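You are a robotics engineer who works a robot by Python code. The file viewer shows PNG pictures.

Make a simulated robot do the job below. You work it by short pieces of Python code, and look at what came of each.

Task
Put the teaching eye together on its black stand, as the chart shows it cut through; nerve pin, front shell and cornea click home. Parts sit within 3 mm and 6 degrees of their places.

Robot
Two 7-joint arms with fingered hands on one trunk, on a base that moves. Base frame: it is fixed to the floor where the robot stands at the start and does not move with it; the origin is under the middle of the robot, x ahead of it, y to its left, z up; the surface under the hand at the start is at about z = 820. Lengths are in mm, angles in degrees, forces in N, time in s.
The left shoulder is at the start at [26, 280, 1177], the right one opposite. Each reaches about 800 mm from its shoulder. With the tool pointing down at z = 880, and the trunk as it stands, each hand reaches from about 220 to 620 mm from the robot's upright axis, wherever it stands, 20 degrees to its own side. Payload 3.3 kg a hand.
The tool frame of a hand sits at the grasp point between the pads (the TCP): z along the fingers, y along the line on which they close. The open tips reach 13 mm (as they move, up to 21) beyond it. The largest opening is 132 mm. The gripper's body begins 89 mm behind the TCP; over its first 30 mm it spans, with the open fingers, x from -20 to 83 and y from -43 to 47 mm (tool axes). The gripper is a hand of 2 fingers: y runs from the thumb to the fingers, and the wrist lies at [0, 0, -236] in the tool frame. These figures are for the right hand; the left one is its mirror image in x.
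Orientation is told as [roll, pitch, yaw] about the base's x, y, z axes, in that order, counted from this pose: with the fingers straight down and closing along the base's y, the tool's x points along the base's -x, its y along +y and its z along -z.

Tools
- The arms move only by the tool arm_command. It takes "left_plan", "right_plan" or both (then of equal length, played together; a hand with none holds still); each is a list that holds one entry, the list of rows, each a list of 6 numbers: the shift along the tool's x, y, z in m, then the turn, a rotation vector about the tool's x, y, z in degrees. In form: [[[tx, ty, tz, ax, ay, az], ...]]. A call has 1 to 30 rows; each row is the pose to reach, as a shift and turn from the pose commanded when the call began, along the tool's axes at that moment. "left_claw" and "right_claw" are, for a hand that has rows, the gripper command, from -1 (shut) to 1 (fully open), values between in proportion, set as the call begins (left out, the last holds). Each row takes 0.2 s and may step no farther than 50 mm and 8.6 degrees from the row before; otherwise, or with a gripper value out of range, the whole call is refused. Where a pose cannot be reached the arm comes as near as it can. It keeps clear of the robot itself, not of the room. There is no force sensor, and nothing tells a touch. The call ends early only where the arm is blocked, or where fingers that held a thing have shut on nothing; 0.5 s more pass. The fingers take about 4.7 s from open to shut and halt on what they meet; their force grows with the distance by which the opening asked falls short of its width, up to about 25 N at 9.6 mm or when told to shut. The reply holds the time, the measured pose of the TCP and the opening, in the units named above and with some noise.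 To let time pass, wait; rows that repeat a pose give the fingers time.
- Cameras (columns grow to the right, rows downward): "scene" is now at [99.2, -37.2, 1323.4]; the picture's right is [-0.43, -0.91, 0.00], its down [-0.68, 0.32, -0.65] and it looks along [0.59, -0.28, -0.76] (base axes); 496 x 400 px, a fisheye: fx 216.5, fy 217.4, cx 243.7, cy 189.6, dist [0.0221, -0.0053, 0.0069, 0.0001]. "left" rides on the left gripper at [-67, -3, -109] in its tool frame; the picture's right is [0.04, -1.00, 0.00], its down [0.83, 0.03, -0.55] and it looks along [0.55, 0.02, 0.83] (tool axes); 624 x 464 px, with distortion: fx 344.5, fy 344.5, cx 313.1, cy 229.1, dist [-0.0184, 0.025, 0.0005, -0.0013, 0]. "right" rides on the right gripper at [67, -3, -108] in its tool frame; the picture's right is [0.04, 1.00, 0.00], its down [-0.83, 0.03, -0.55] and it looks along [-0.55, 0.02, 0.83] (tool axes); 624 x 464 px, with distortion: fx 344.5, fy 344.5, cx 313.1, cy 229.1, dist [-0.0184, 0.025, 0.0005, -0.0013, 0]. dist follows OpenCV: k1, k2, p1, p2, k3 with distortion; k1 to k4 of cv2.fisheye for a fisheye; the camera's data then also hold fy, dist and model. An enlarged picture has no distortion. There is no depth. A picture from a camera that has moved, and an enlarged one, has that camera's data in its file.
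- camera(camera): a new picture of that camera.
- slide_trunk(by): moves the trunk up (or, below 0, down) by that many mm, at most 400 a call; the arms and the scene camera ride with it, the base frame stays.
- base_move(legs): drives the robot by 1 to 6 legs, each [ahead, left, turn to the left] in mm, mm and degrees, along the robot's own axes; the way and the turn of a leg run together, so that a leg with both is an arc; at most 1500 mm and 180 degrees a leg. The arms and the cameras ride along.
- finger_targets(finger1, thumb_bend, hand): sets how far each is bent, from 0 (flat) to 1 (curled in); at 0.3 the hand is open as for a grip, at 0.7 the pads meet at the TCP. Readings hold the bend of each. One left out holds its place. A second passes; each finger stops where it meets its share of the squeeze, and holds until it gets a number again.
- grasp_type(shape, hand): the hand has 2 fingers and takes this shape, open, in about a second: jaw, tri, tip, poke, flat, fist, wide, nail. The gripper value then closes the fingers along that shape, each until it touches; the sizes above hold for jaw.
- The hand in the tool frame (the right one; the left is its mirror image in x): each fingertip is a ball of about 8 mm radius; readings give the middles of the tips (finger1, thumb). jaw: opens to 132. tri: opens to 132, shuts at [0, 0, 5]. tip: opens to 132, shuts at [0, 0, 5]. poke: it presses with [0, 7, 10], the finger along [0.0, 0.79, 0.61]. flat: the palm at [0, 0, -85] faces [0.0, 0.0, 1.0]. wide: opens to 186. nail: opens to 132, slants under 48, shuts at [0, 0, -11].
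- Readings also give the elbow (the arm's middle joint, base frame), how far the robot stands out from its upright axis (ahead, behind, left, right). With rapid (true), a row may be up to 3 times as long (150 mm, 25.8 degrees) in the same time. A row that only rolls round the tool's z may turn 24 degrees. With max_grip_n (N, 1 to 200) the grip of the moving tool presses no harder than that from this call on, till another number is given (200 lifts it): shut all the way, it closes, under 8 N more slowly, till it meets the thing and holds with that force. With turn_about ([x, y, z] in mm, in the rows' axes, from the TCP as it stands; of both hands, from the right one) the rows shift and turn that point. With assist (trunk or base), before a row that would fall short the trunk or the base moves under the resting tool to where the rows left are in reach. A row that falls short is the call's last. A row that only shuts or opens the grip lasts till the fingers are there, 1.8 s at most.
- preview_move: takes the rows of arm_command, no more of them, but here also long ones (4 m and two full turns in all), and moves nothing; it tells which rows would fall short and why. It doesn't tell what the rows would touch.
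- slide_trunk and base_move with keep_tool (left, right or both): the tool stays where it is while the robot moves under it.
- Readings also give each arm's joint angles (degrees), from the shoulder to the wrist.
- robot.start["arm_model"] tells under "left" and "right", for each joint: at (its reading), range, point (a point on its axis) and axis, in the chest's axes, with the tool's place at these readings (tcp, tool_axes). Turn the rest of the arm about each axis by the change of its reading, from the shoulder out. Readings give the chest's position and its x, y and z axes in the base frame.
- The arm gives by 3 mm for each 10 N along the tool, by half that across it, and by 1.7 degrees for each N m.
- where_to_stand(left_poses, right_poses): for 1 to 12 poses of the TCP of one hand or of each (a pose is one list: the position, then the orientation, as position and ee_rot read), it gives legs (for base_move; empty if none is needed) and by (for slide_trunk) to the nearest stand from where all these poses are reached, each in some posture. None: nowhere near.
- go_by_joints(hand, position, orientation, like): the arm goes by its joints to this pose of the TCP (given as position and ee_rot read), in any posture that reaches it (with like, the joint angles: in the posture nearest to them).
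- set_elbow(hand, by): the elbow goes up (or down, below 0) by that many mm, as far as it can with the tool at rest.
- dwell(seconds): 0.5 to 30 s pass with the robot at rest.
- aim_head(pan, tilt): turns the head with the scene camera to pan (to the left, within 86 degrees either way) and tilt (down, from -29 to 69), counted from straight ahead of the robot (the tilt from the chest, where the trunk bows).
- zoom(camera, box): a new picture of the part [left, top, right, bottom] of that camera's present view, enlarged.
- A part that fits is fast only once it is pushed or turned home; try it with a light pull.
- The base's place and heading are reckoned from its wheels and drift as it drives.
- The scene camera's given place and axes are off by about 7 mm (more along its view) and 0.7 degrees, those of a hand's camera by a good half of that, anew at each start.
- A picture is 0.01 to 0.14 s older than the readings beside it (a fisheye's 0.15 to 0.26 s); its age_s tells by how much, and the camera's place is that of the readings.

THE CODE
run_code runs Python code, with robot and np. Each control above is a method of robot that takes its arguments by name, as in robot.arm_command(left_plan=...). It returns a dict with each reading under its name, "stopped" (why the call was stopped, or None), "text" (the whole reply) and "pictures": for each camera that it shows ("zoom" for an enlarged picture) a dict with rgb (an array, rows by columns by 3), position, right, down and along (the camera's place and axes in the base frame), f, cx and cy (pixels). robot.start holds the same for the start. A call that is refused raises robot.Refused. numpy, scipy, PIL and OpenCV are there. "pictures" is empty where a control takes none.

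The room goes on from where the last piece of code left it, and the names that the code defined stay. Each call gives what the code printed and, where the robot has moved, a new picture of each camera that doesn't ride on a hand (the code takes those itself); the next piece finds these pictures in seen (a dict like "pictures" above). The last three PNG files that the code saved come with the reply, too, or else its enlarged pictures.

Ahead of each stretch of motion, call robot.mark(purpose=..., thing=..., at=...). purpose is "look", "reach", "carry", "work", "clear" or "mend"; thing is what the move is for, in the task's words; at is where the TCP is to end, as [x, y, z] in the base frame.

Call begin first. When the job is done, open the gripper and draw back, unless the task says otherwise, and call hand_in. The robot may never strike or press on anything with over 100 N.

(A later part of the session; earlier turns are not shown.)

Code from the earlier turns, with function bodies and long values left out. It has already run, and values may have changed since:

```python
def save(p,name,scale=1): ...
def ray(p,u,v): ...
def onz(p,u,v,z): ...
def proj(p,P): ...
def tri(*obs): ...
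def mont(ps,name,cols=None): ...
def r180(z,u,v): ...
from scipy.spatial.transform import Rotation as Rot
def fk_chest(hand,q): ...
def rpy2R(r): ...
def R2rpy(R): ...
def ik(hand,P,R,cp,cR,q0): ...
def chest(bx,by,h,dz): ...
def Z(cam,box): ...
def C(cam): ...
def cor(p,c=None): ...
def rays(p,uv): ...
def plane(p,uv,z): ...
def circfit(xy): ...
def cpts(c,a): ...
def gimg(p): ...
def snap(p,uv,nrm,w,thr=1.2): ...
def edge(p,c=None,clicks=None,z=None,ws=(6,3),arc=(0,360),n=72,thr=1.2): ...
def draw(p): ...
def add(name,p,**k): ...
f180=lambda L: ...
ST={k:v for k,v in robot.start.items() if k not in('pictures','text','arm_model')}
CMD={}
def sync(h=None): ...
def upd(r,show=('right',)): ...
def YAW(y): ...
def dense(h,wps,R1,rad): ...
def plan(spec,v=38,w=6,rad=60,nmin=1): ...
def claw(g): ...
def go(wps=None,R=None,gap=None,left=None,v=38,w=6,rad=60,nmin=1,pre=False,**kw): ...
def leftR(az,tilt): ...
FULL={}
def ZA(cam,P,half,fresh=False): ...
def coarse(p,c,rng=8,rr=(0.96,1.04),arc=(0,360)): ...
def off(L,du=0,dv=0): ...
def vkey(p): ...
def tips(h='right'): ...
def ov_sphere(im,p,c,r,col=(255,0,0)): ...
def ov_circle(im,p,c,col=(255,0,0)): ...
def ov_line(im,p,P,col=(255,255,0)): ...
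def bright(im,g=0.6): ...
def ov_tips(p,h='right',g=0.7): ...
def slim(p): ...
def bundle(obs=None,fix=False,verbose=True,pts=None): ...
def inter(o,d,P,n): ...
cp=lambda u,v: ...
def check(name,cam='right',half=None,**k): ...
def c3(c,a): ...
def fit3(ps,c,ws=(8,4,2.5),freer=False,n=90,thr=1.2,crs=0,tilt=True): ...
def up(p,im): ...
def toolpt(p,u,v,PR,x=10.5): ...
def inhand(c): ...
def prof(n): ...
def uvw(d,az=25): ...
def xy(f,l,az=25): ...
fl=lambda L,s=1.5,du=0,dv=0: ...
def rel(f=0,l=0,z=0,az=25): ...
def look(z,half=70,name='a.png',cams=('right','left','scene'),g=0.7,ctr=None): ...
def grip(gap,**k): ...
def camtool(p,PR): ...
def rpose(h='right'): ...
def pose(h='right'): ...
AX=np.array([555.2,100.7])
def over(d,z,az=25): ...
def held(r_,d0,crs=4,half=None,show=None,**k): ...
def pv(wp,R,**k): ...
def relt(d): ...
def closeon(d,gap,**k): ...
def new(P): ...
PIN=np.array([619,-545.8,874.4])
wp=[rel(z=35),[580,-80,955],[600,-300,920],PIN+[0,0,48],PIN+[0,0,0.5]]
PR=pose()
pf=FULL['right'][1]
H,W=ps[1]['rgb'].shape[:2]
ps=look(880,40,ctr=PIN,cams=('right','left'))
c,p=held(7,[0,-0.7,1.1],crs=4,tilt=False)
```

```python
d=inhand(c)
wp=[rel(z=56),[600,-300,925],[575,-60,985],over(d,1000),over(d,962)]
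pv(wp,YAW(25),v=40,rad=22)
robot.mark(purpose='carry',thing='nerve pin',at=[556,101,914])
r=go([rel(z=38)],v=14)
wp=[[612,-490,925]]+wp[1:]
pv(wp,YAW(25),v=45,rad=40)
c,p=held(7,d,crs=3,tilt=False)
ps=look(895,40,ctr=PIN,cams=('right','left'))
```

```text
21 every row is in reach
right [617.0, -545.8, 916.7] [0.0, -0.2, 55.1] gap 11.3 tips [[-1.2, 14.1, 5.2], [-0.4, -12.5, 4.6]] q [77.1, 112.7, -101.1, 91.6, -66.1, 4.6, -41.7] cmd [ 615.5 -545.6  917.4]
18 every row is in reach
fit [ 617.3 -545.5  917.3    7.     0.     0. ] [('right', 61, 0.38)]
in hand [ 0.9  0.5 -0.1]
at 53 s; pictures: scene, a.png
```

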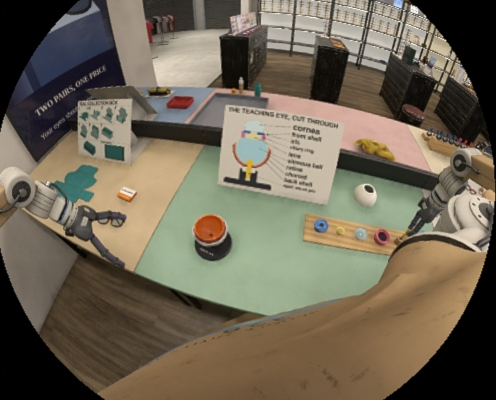

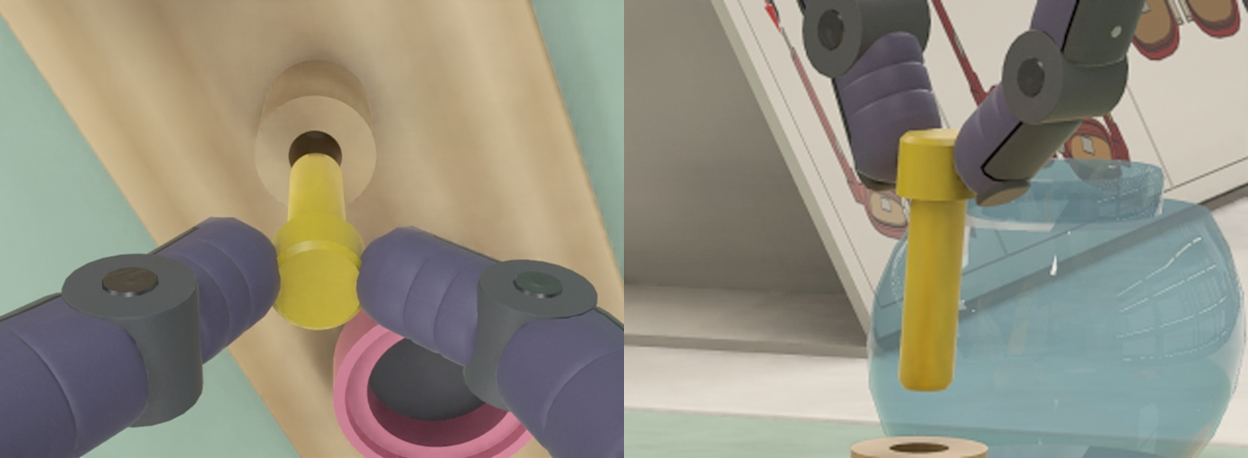

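```python
r=go(wp,YAW(25),v=45,rad=40)
c,p=held(7,d,crs=3,tilt=False)
pl=ZA('left',np.r_[AX,935],42); pr=ZA('right',np.r_[AX,915],32); psn=ZA('scene',np.r_[AX,915],50)
mont([pr,up(pl,pl['rgb']),psn],'a.png')
```

```text
right [557.5, 101.1, 961.3] [0.1, -0.1, 25.2] gap 11.3 tips [[-1.2, 14.1, 5.2], [-0.4, -12.5, 4.6]] q [101.8, 2.5, -113.7, 82.8, -68.1, 13.7, 89.6] cmd [555.8 101.  962. ]
fit [555.2 100.3 963.8   7.    0.    0. ] [('right', 59, 0.5)]
in hand [ 1.2  0.4 -0.7]
at 58 s; pictures: scene, a.png
```

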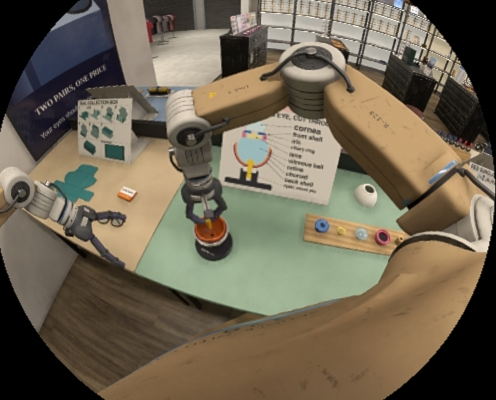

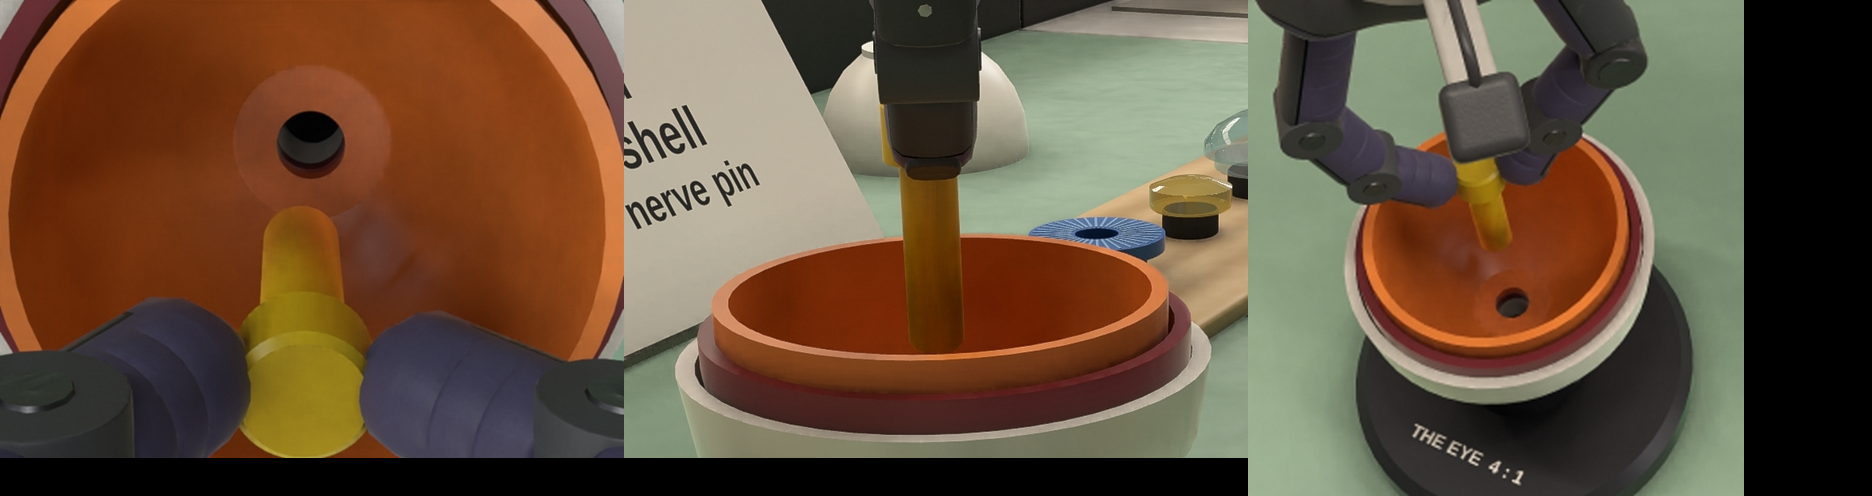

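```python
def sil(p,ax,zs,r,w=14,thr=0.8):
    "silhouette mid-line of an upright cylinder near axis ax: offset across the view at heights zs"
    q=cor(p); out=[]; E=[]
    v=np.r_[np.array(ax[:2])-q['position'][:2],0]; v/=np.linalg.norm(v); l=np.array([-v[1],v[0],0])
    for z in zs:
        C0=np.r_[ax[:2],z]; uv=proj(q,[C0+r*l,C0-r*l]); n=uv[0]-uv[1]; s=np.linalg.norm(n)/(2*r); n/=np.linalg.norm(n)
        e=snap(p,uv,[n,n],w,thr)
        if len(e)==2:
            o=[(inter(*ray(q,*k),C0,v)-C0)@l for k in e]; out.append((z,(o[0]+o[1])/2,(o[0]-o[1])/2)); E+=list(e)
    p['_e']=[np.array(E)]; print(p['cam'],'left dir az',round(np.degrees(np.arctan2(l[1],l[0]))),[tuple(round(float(x),2) for x in o) for o in out]); return np.array(out)
cl=fit3([pl],np.r_[AX,924.3,39],ws=(6,3,2),tilt=False)
sil(pl,cl,[920,924,928,932,936,940],5.3)
prw=ZA('right',np.r_[AX,915],60); cr=fit3([prw],np.r_[AX,924.3,39],ws=(6,3,2),crs=3)
ch,_,_=edge(pr,[cr[0],cr[1],cr[2]-49,5.8],ws=(8,3)); print(ch,uvw(ch[:2]-cr[:2]))
sil(pr,ch,cr[2]+np.array([-4,0,4,8,12,16]),5.3)
mont([draw(pr),up(pl,draw(pl))],'a.png')
```

```text
fit [554.4 101.6 923.8  39.    0.    0. ] [('left', 87, 0.26)]
left left dir az 25 [(920.0, 1.1, 4.89), (924.0, 1.37, 5.09), (928.0, 1.13, 5.32), (932.0, 1.17, 5.35), (936.0, 1.19, 5.18), (940.0, 1.21, 5.15)]
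fit [555.5 100.3 925.7  39.   -0.1   0.1] [('right', 73, 0.1)]
[555.7 100.4 876.7   5.7] [0.2 0. ]
right left dir az 116 [(921.68, -0.9, 5.19), (925.68, -0.8, 5.18), (929.68, -0.7, 5.18), (933.68, -0.59, 5.24), (937.68, -0.47, 5.22), (941.68, -0.16, 6.76)]
at 58 s; pictures: a.png
```

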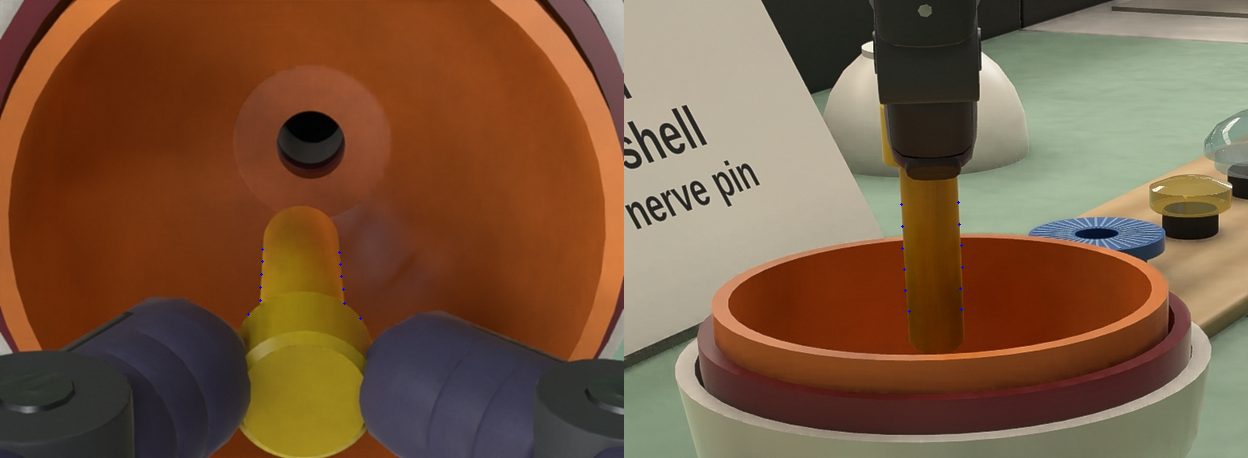

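```python
def rotw(f=0,l=0,az=25): return Rot.from_rotvec(np.radians(xy(f,l,az))).as_matrix()@CMD['right'][1]
r=go([rel(-1.4,-0.15,-38)],rotw(1.5),v=8)
prw=ZA('right',np.r_[AX,915],55); pr=ZA('right',np.r_[AX,885],18); pl=ZA('left',np.r_[AX,925],42); psn=ZA('scene',np.r_[AX,900],50)
mont([prw,pr,up(pl,pl['rgb']),psn],'a.png',2)
cl=fit3([pl],np.r_[AX,924.3,39],ws=(6,3,2),tilt=False)
cr=fit3([prw],np.r_[AX,924.3,39],ws=(6,3,2),crs=3)
sil(pr,cr,cr[2]+np.array([-42,-38,-34,-30,-26]),5.2,w=18)
```

```text
right [553.5, 100.2, 923.6] [1.5, -0.2, 25.2] gap 11.3 tips [[-1.2, 14.1, 5.2], [-0.4, -12.5, 4.6]] q [98.2, 2.7, -116.7, 82.8, -63.2, 10.5, 89.9] cmd [554.6 100.3 924. ]
fit [554.5 101.4 923.7  39.    0.    0. ] [('left', 82, 0.31)]
fit [556.6 100.7 924.3  39.   -0.2   0.1] [('right', 71, 0.08)]
right left dir az 117 [(882.29, 0.91, 5.43), (886.29, 0.91, 5.42), (890.29, 0.91, 5.44), (894.29, 0.92, 5.44), (898.29, -0.86, 5.1)]
at 59 s; pictures: scene, a.png
```

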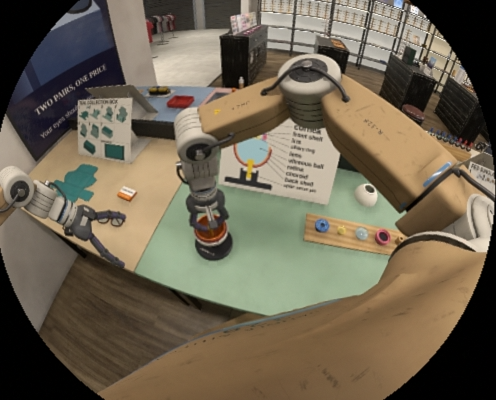

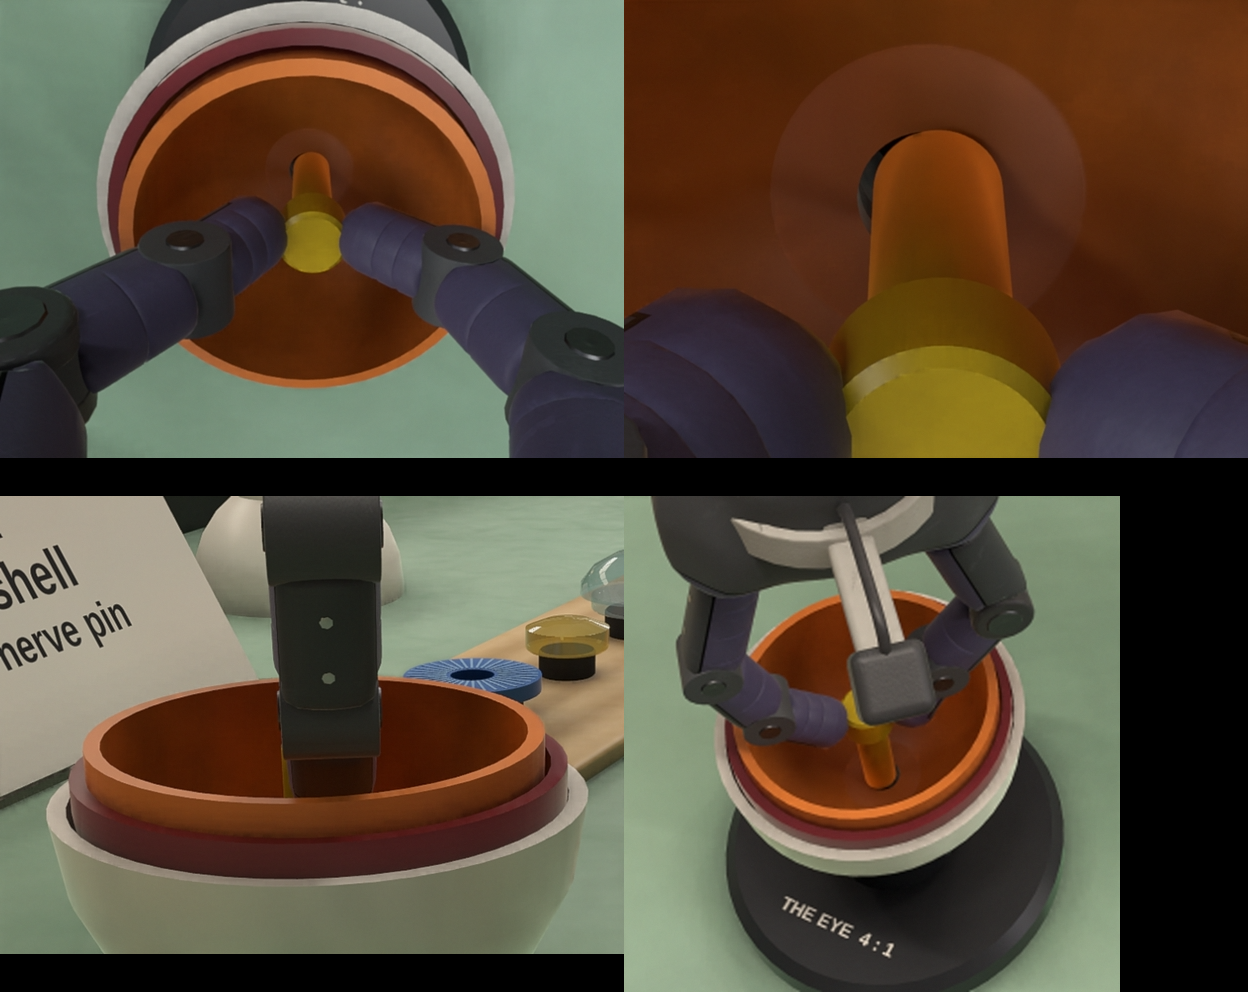

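```python
r=go([rel(1.5,-0.85,-1.2)])
def pinlook():
    global prw,pr,pl,cr
    prw=ZA('right',np.r_[AX,915],55); pr=ZA('right',np.r_[AX,885],18); pl=ZA('left',np.r_[AX,925],42); psn=ZA('scene',np.r_[AX,900],50)
    mont([prw,pr,up(pl,pl['rgb']),psn],'a.png',2)
    cr=fit3([prw],np.r_[AX,924.3,39],ws=(6,3,2),crs=3)
    sil(pr,cr,cr[2]+np.array([-44,-42,-38,-34]),5.25,w=16)
pinlook()
```

```text
right [555.2, 99.2, 924.4] [1.6, 0.0, 25.2] gap 11.3 tips [[-1.2, 14.1, 5.2], [-0.4, -12.5, 4.6]] q [98.0, 2.9, -116.9, 82.5, -63.0, 10.5, 89.4] cmd [556.3 100.1 922.8]
fit [555.8 100.4 925.2  39.   -0.1   0.2] [('right', 71, 0.1)]
right left dir az 119 [(881.15, -0.63, 5.31), (883.15, -0.64, 5.31), (887.15, -0.65, 5.3), (891.15, -0.66, 5.3)]
at 60 s; pictures: scene, a.png
```

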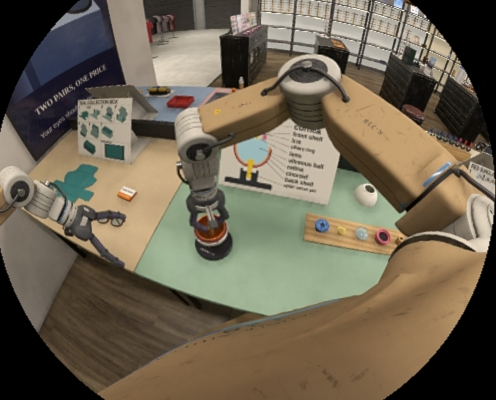

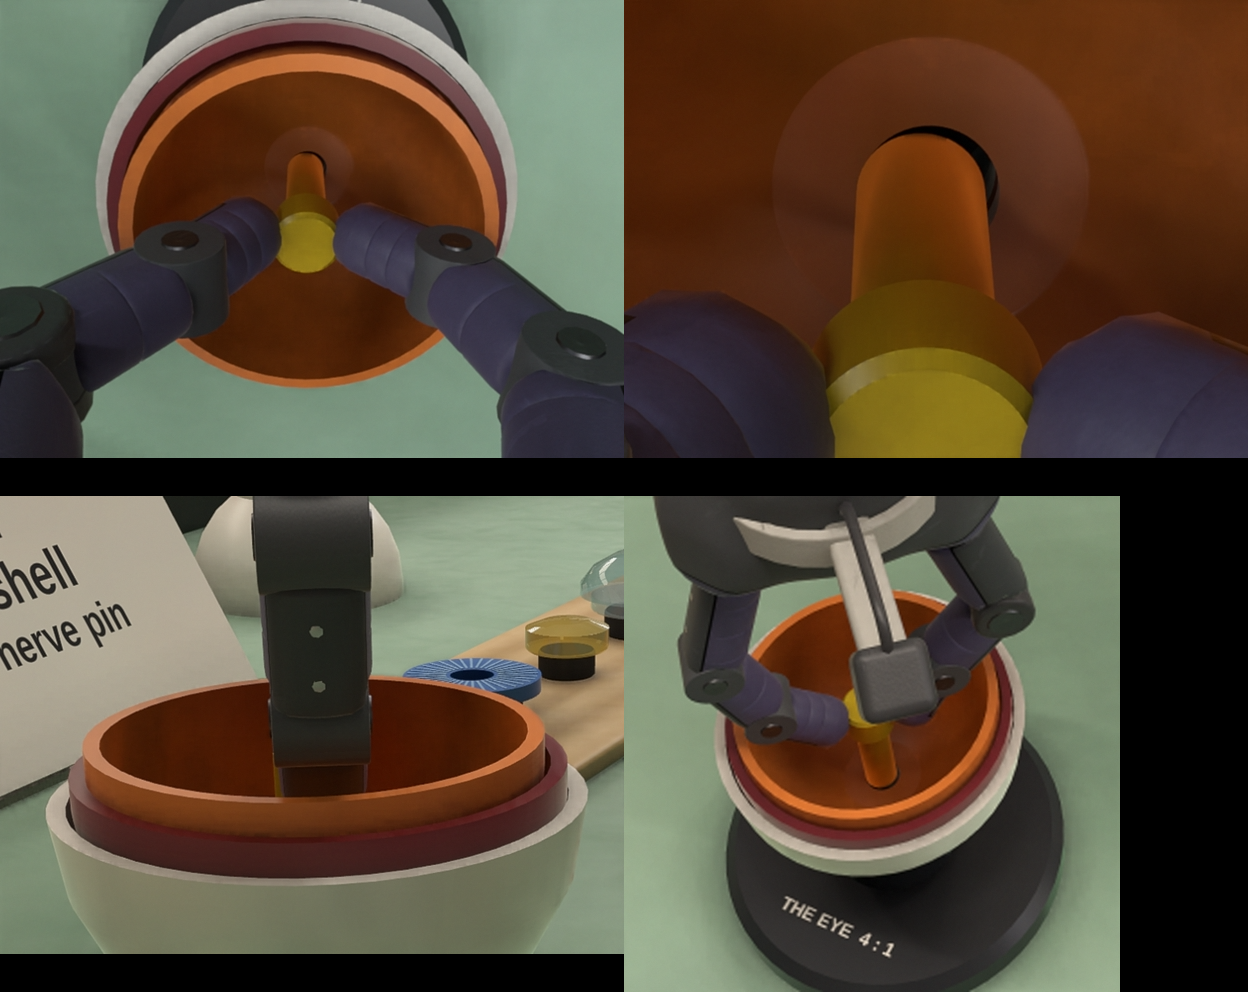

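```python
PR=pose(); print('DIP',toolpt(prw,455,241,PR),toolpt(prw,180,240,PR),'PIP',toolpt(prw,581,344,PR,12),toolpt(prw,16,320,PR,12))
r=go([rel(0.1,0.35,-9.5)],v=3)
pinlook()
```

```text
DIP [ 10.5  29.5 -12.4] [ 10.5 -23.6 -16.5] PIP [ 12.   41.  -44.9] [ 12.  -41.2 -44.2]
right [555.3, 98.8, 913.5] [1.5, -0.1, 25.2] gap 11.3 tips [[-1.2, 14.1, 5.2], [-0.4, -12.5, 4.6]] q [96.6, 2.4, -117.5, 81.2, -62.3, 9.7, 88.8] cmd [556.2 100.5 913.3]
fit [557.5  99.6 924.9  39.   -0.3   0.2] [('right', 80, 0.1)]
right left dir az 118 [(880.9, 0.08, 5.29), (882.9, 0.09, 5.29), (886.9, 0.11, 5.3)]
at 61 s; pictures: scene, a.png
```

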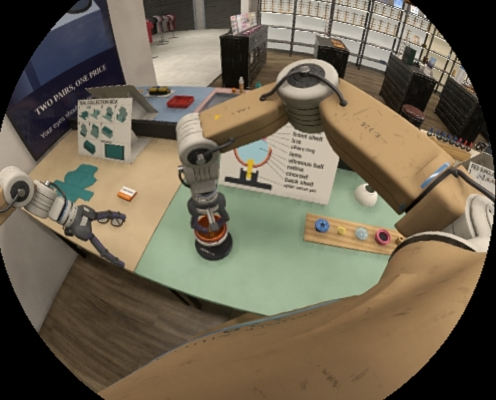

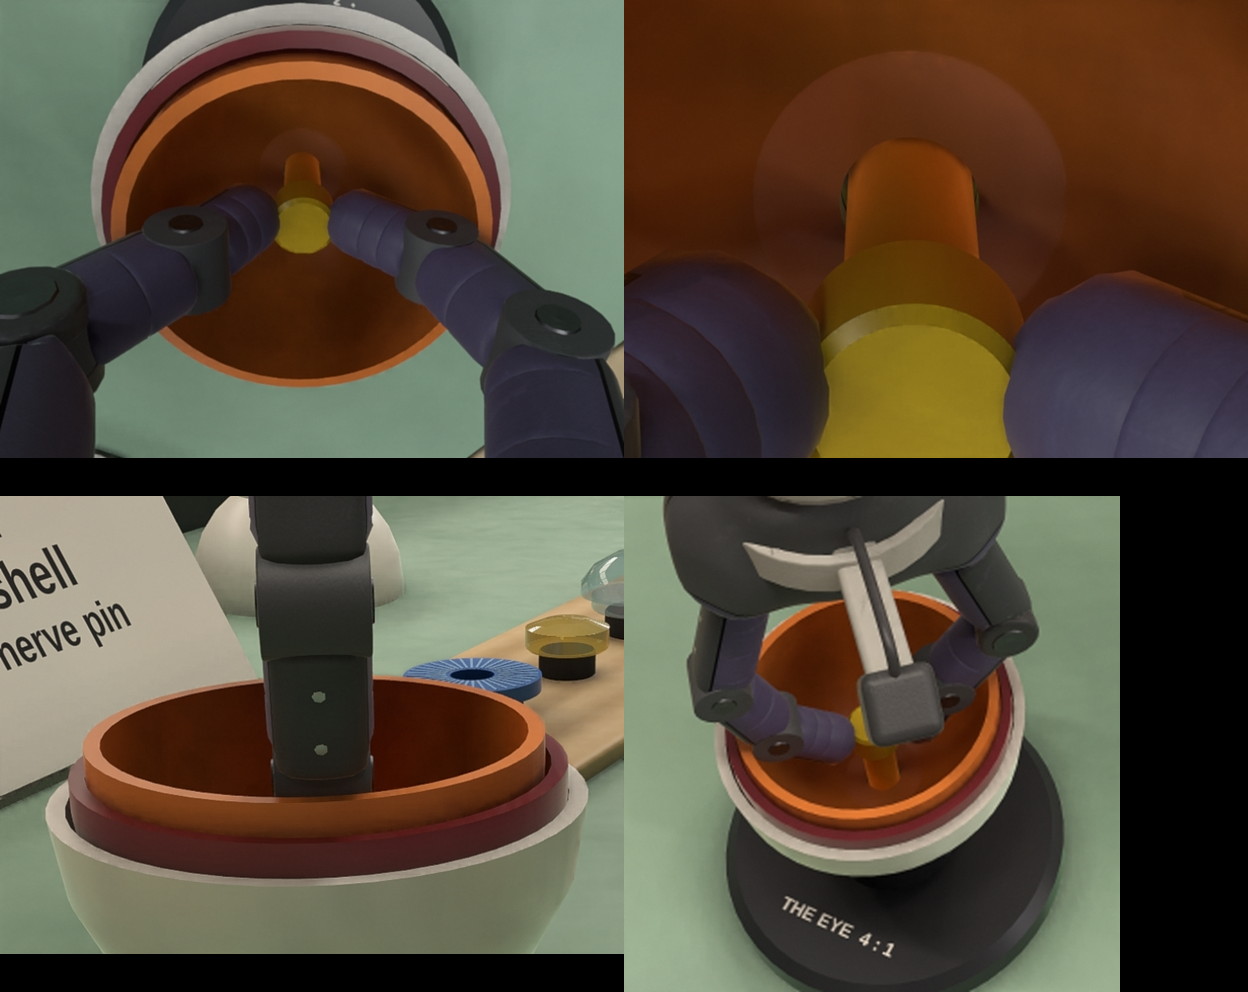

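```python
grip(18.5)
prw=ZA('right',np.r_[AX,915],55); pr=ZA('right',np.r_[AX,888],18); pl=ZA('left',np.r_[AX,925],42); psn=ZA('scene',np.r_[AX,900],50)
mont([prw,pr,up(pl,pl['rgb']),psn],'a.png',2)
```

```text
right [555.3, 98.7, 913.5] [1.5, -0.1, 25.2] gap 18.1 tips [[0.6, 16.8, 5.6], [0.3, -16.9, 5.2]] q [96.6, 2.4, -117.5, 81.2, -62.3, 9.7, 88.8] cmd [556.2 100.5 913.3]
at 62 s; pictures: scene, a.png
```

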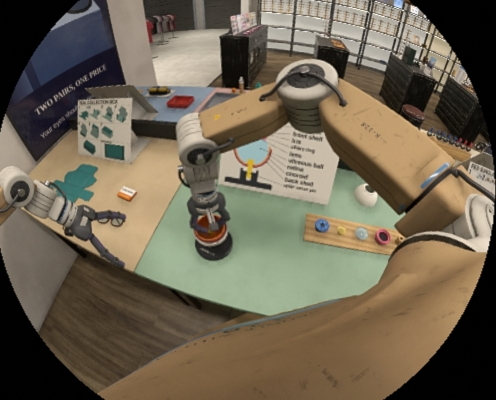

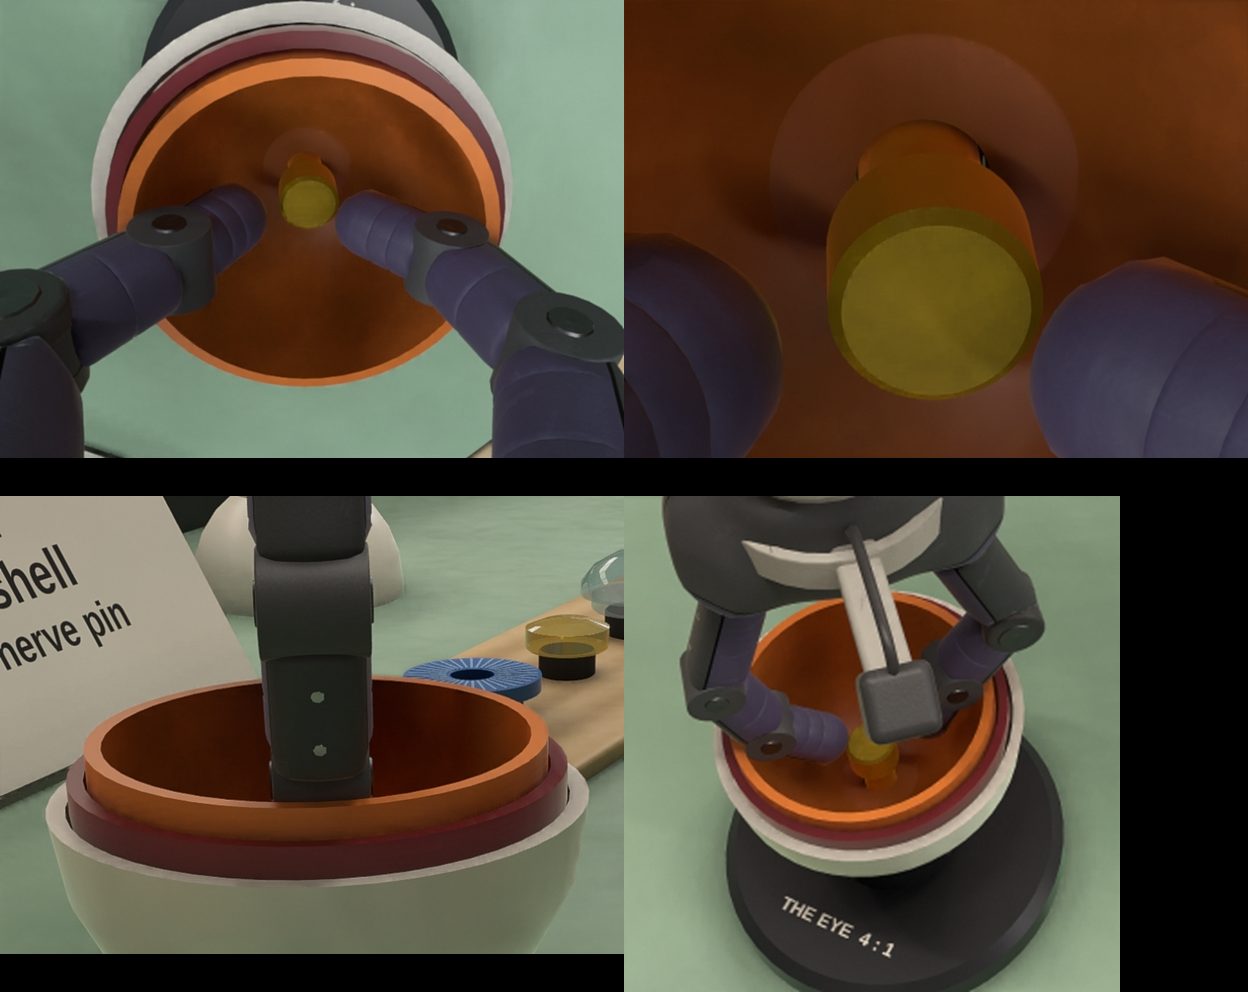

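```python
robot.mark(purpose='clear',thing='nerve pin',at=[556,99,945])
r=go([rel(0,-1.5,3),rel(0,-6,32)],YAW(25),v=12,rad=3)
prw=ZA('right',np.r_[AX,915],55); pr=ZA('right',np.r_[AX,885],18); pl=ZA('left',np.r_[AX,905],62); psn=ZA('scene',np.r_[AX,900],50)
mont([prw,pr,up(pl,pl['rgb']),psn],'a.png',2)
cr=fit3([prw],np.r_[AX,924.3,39],ws=(6,3,2),crs=3)
```

```text
right [558.0, 95.4, 946.7] [0.0, 0.0, 25.3] gap 19.4 tips [[0.6, 16.8, 5.6], [0.8, -17.1, 3.5]] q [100.7, 3.2, -115.4, 83.5, -66.2, 12.6, 89.5] cmd [558.8  95.1 945.3]
fit [555.4 100.8 924.7  39.   -0.2   0.1] [('right', 76, 0.09)]
at 64 s; pictures: scene, a.png
```

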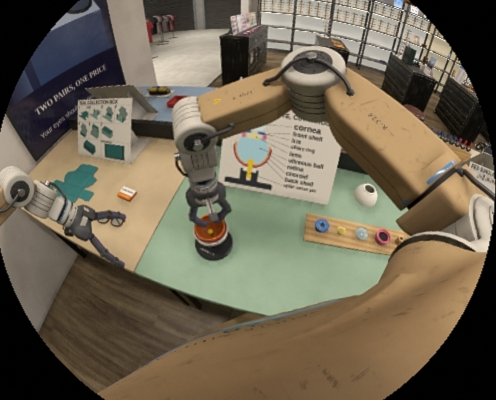

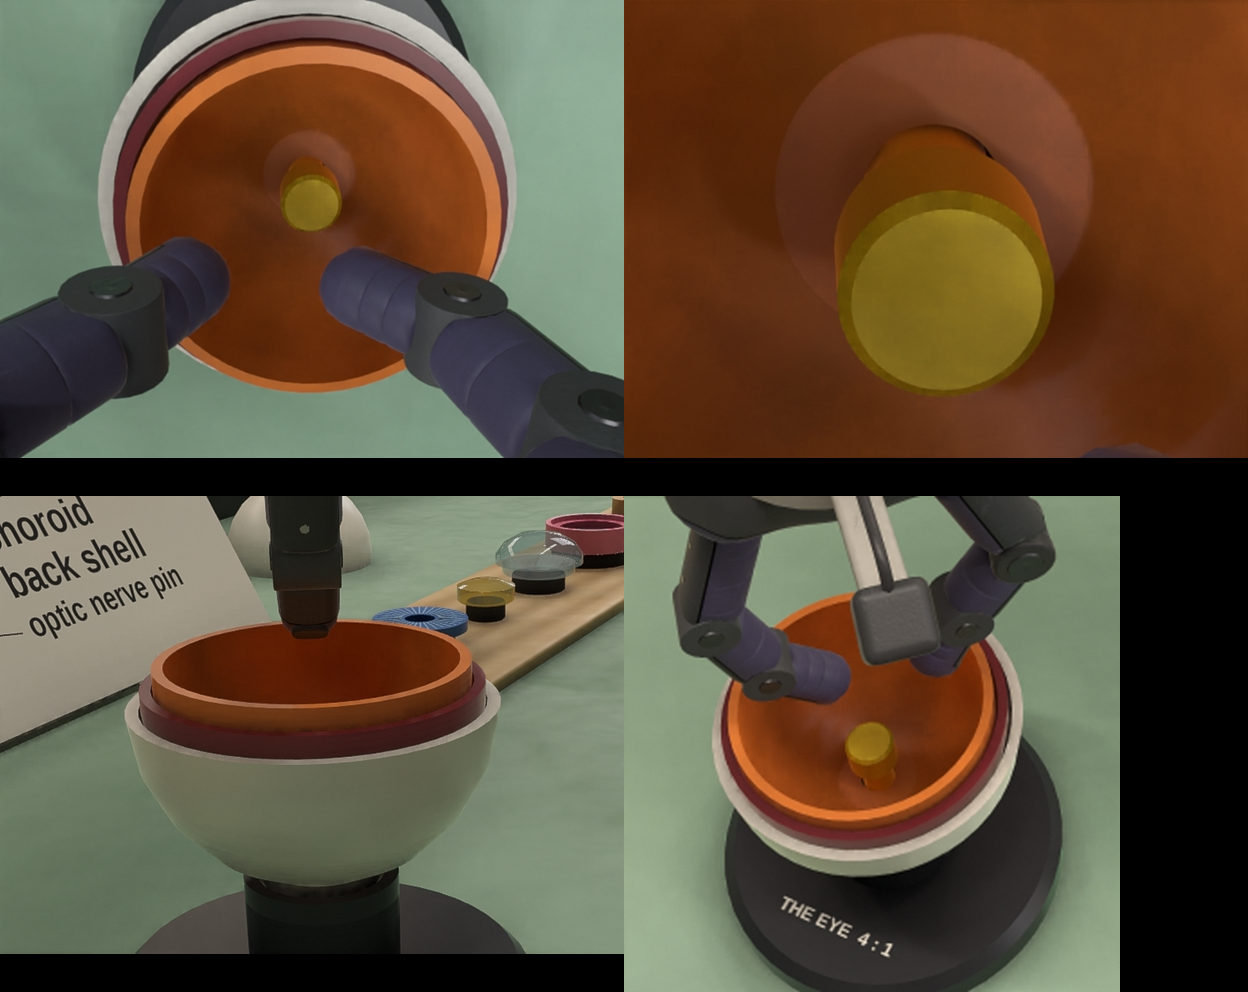

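```python
def onaxis(p,ref,clicks,z0,ws=(6,3)):
    "height at which a seen circle is closest to the upright axis through ref"
    c,e,s=edge(p,clicks=clicks,z=z0,ws=ws,thr=0.6); o=cor(p)['position']; d=c[:3]-o
    t=((ref[:2]-o[:2])@d[:2])/(d[:2]@d[:2]); X=o+t*d; print(p['cam'],'z',round(X[2],1),'rel ref z',round(X[2]-ref[2],1),'r',round(c[3]*t,2),'side',uvw(X[:2]-ref[:2]),len(e),round(s,2)); return X
X=onaxis(pr,cr,off([(851,300),(947,209),(1042,295),(945,390)],624),902)
cs=fit3([psn],np.r_[AX,924.3,39],ws=(6,3,2),crs=3)
X=onaxis(psn,cs,off([(850,743),(871,723),(890,741),(869,759)],624,496),902,ws=(3,2))
```

```text
right z 899.4 rel ref z -25.3 r 6.98 side [-0.1  0.5] 72 0.04
fit [555.4 102.8 924.2  39.   -0.2  -0.1] [('scene', 68, 0.08)]
scene z 898.8 rel ref z -25.4 r 7.13 side [-0.   0.6] 71 0.13
at 64 s; pictures: none, as the robot has not moved
```

```python
AX=np.array([555.3,101.3])
robot.mark(purpose='work',thing='nerve pin',at=[float(x) for x in over([0,55.5],895)])
r=go([over([0,55.5],943),over([0,55.5],917)],YAW(25),v=5.5,rad=12,gap=96,max_grip_n=200)
def presslook(z):
    global prw,pr,pl,psn,cr
    prw=ZA('right',np.r_[AX,915],58); pr=ZA('right',np.r_[AX,z],20); pl=ZA('left',np.r_[AX,915],62); psn=ZA('scene',np.r_[AX,900],50)
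    ims=[ov_tips(p) for p in (prw,pr,pl,psn)]
    mont([up(p,i) for p,i in zip((prw,pr,pl,psn),ims)],'a.png',2)
    cr=fit3([prw],np.r_[AX,924.3,39],ws=(6,3,2),crs=3); t=tips()[0]; print('tip rel',uvw(t[:2]-cr[:2]),t[2]-cr[2])
presslook(897)
```

```text
right [578.0, 50.9, 916.4] [0.1, 0.0, 25.3] gap 92.2 tips [[0.3, 56.7, 5.0], [-0.5, -55.9, 4.9]] q [97.7, 11.3, -118.4, 90.1, -62.9, 6.8, 87.6] cmd [578.8  51.  917. ]
fit [554.4  99.7 925.1  39.   -0.1   0.2] [('right', 84, 0.12)]
tip rel [-0.5  0.1] -12.43728217331818
at 67 s; pictures: scene, a.png
```

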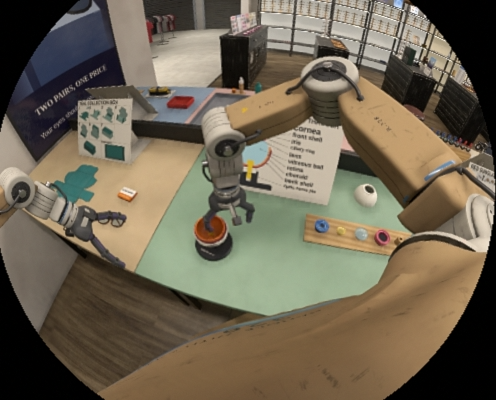

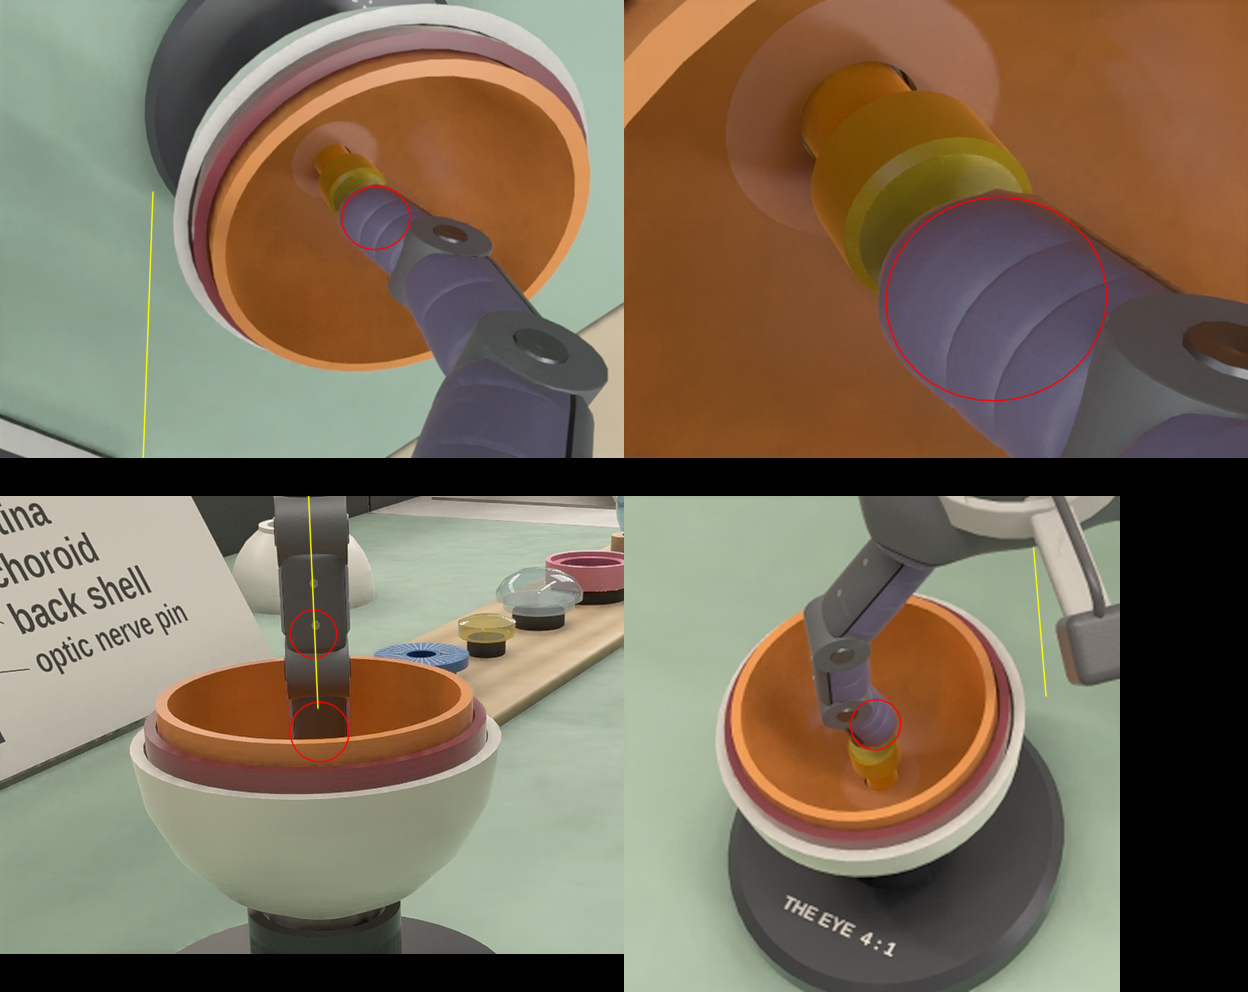

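```python
r=go([rel(0.3,0,-21)],v=4)
presslook(885)
```

```text
right [579.4, 52.2, 900.9] [1.5, 0.1, 25.5] gap 96.6 tips [[-0.2, 57.0, 5.3], [-0.5, -55.9, 4.9]] q [95.3, 12.0, -118.9, 88.8, -60.6, 5.3, 85.7] cmd [579.   51.1 896. ]
fit [554.6 103.4 924.9  39.   -0.2   0.1] [('right', 78, 0.11)]
tip rel [0.4 0.6] -26.54363546424031
at 69 s; pictures: scene, a.png
```

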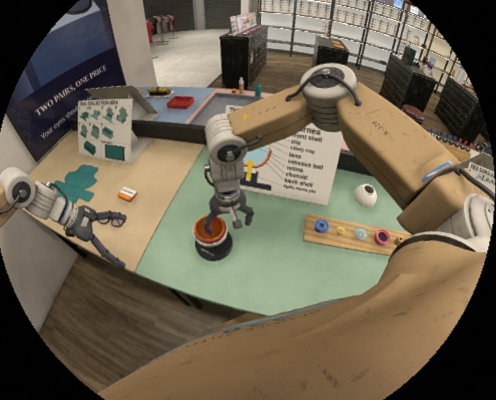

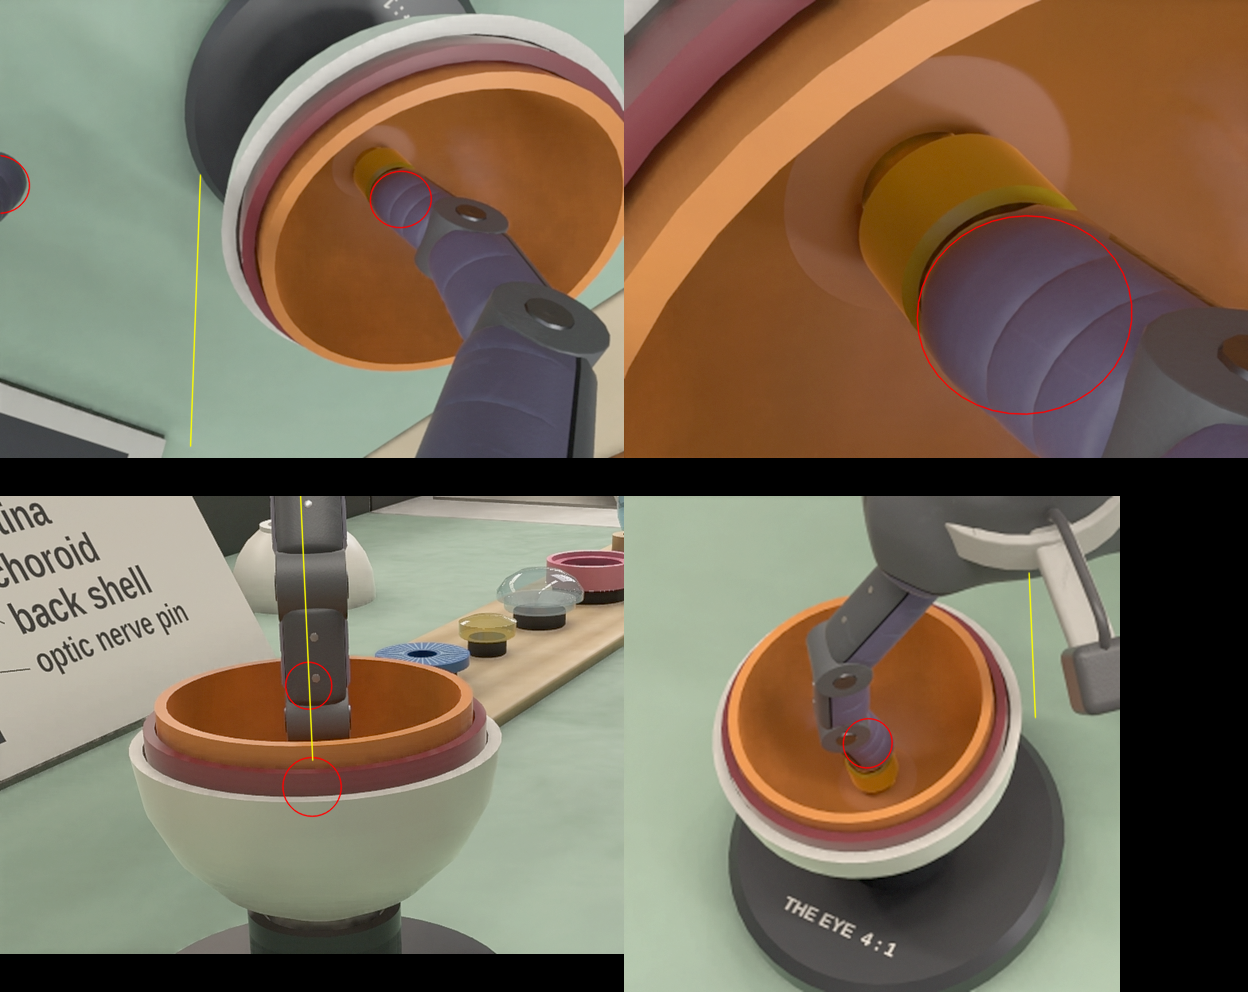

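```python
def pinov(z):
    ims=[]
    for p,c_ in ((pr,cr),(psn2,None)):
        if c_ is None: c_=fit3([psn],np.r_[AX,924.3,39],ws=(6,3,2),crs=3)
        im=bright(p['rgb'],0.6); ov_circle(im,p,[c_[0],c_[1],c_[2]-49,8],(0,255,0)); ov_circle(im,p,[c_[0],c_[1],c_[2]-39,8],(0,0,255)); ims.append(im)
    mont(ims,'b.png')
r=go([rel(0,0,-6)],v=2)
presslook(885); psn2=ZA('scene',np.r_[AX,880],20); pinov(0)
```

```text
right [578.0, 52.3, 897.8] [2.1, 0.1, 25.4] gap 94.9 tips [[0.2, 55.1, 4.3], [-0.5, -55.9, 4.9]] q [94.6, 12.2, -119.0, 88.4, -59.9, 4.8, 85.2] cmd [579.   51.1 890. ]
fit [554.9 102.3 924.9  39.   -0.3   0. ] [('right', 67, 0.09)]
tip rel [-0.  -0.5] -29.607291609252798
fit [555.2 103.6 923.8  39.   -0.3  -0.2] [('scene', 81, 0.08)]
at 71 s; pictures: scene, a.png, b.png
```

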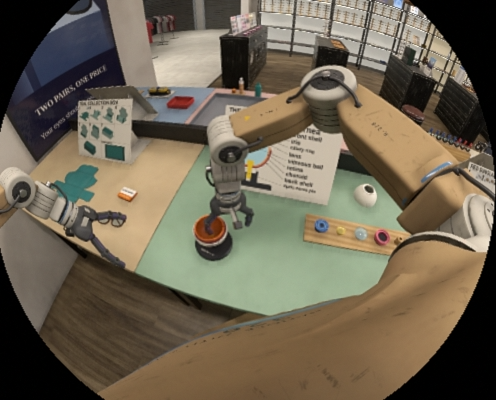

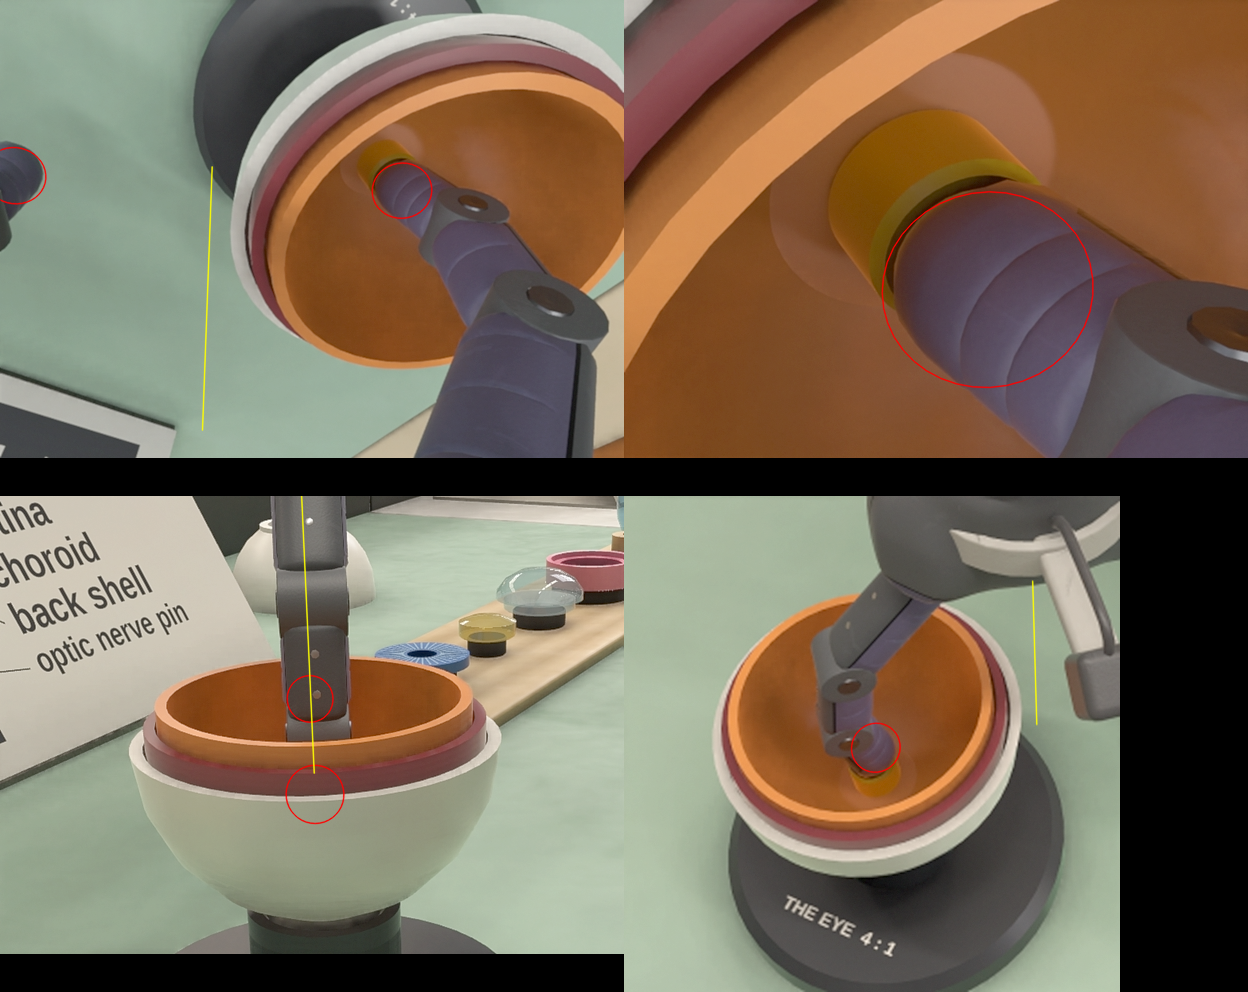

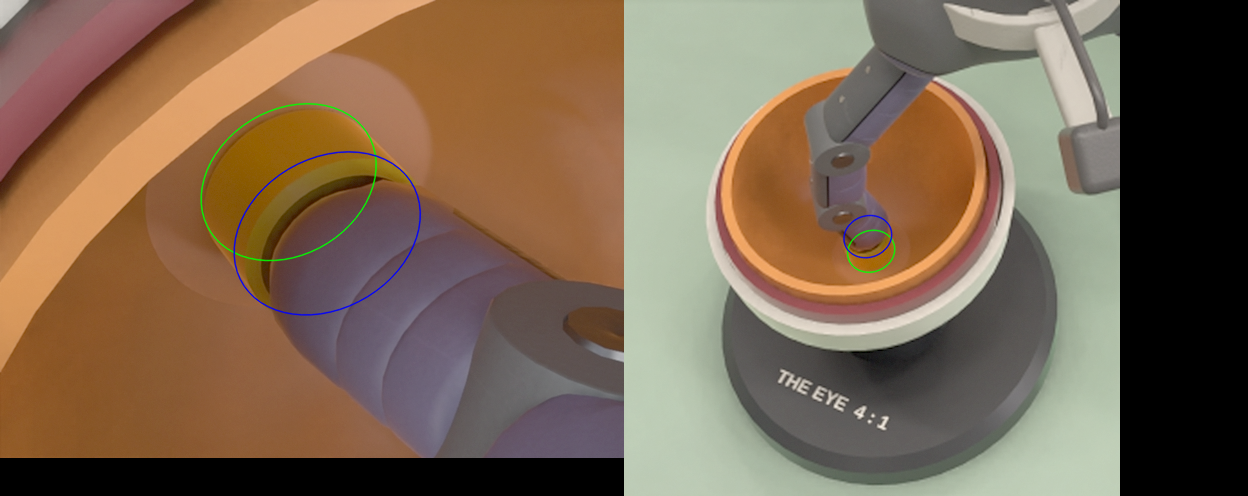

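```python
r=go([rel(0,0.5,-3.5)],v=2)
presslook(885); psn2=ZA('scene',np.r_[AX,880],20); pinov(0)
```

```text
right [579.5, 53.0, 895.5] [2.4, 0.0, 25.6] gap 94.4 tips [[0.2, 55.1, 4.3], [-0.5, -55.9, 4.9]] q [94.4, 12.6, -119.0, 88.4, -59.4, 4.6, 84.9] cmd [578.8  51.6 886.5]
fit [554.1 102.2 925.5  39.   -0.4   0.1] [('right', 68, 0.1)]
tip rel [-0.1 -0.4] -30.088464354090434
fit [554.9 103.5 924.   39.   -0.4  -0.3] [('scene', 82, 0.09)]
at 71 s; pictures: scene, a.png, b.png
```

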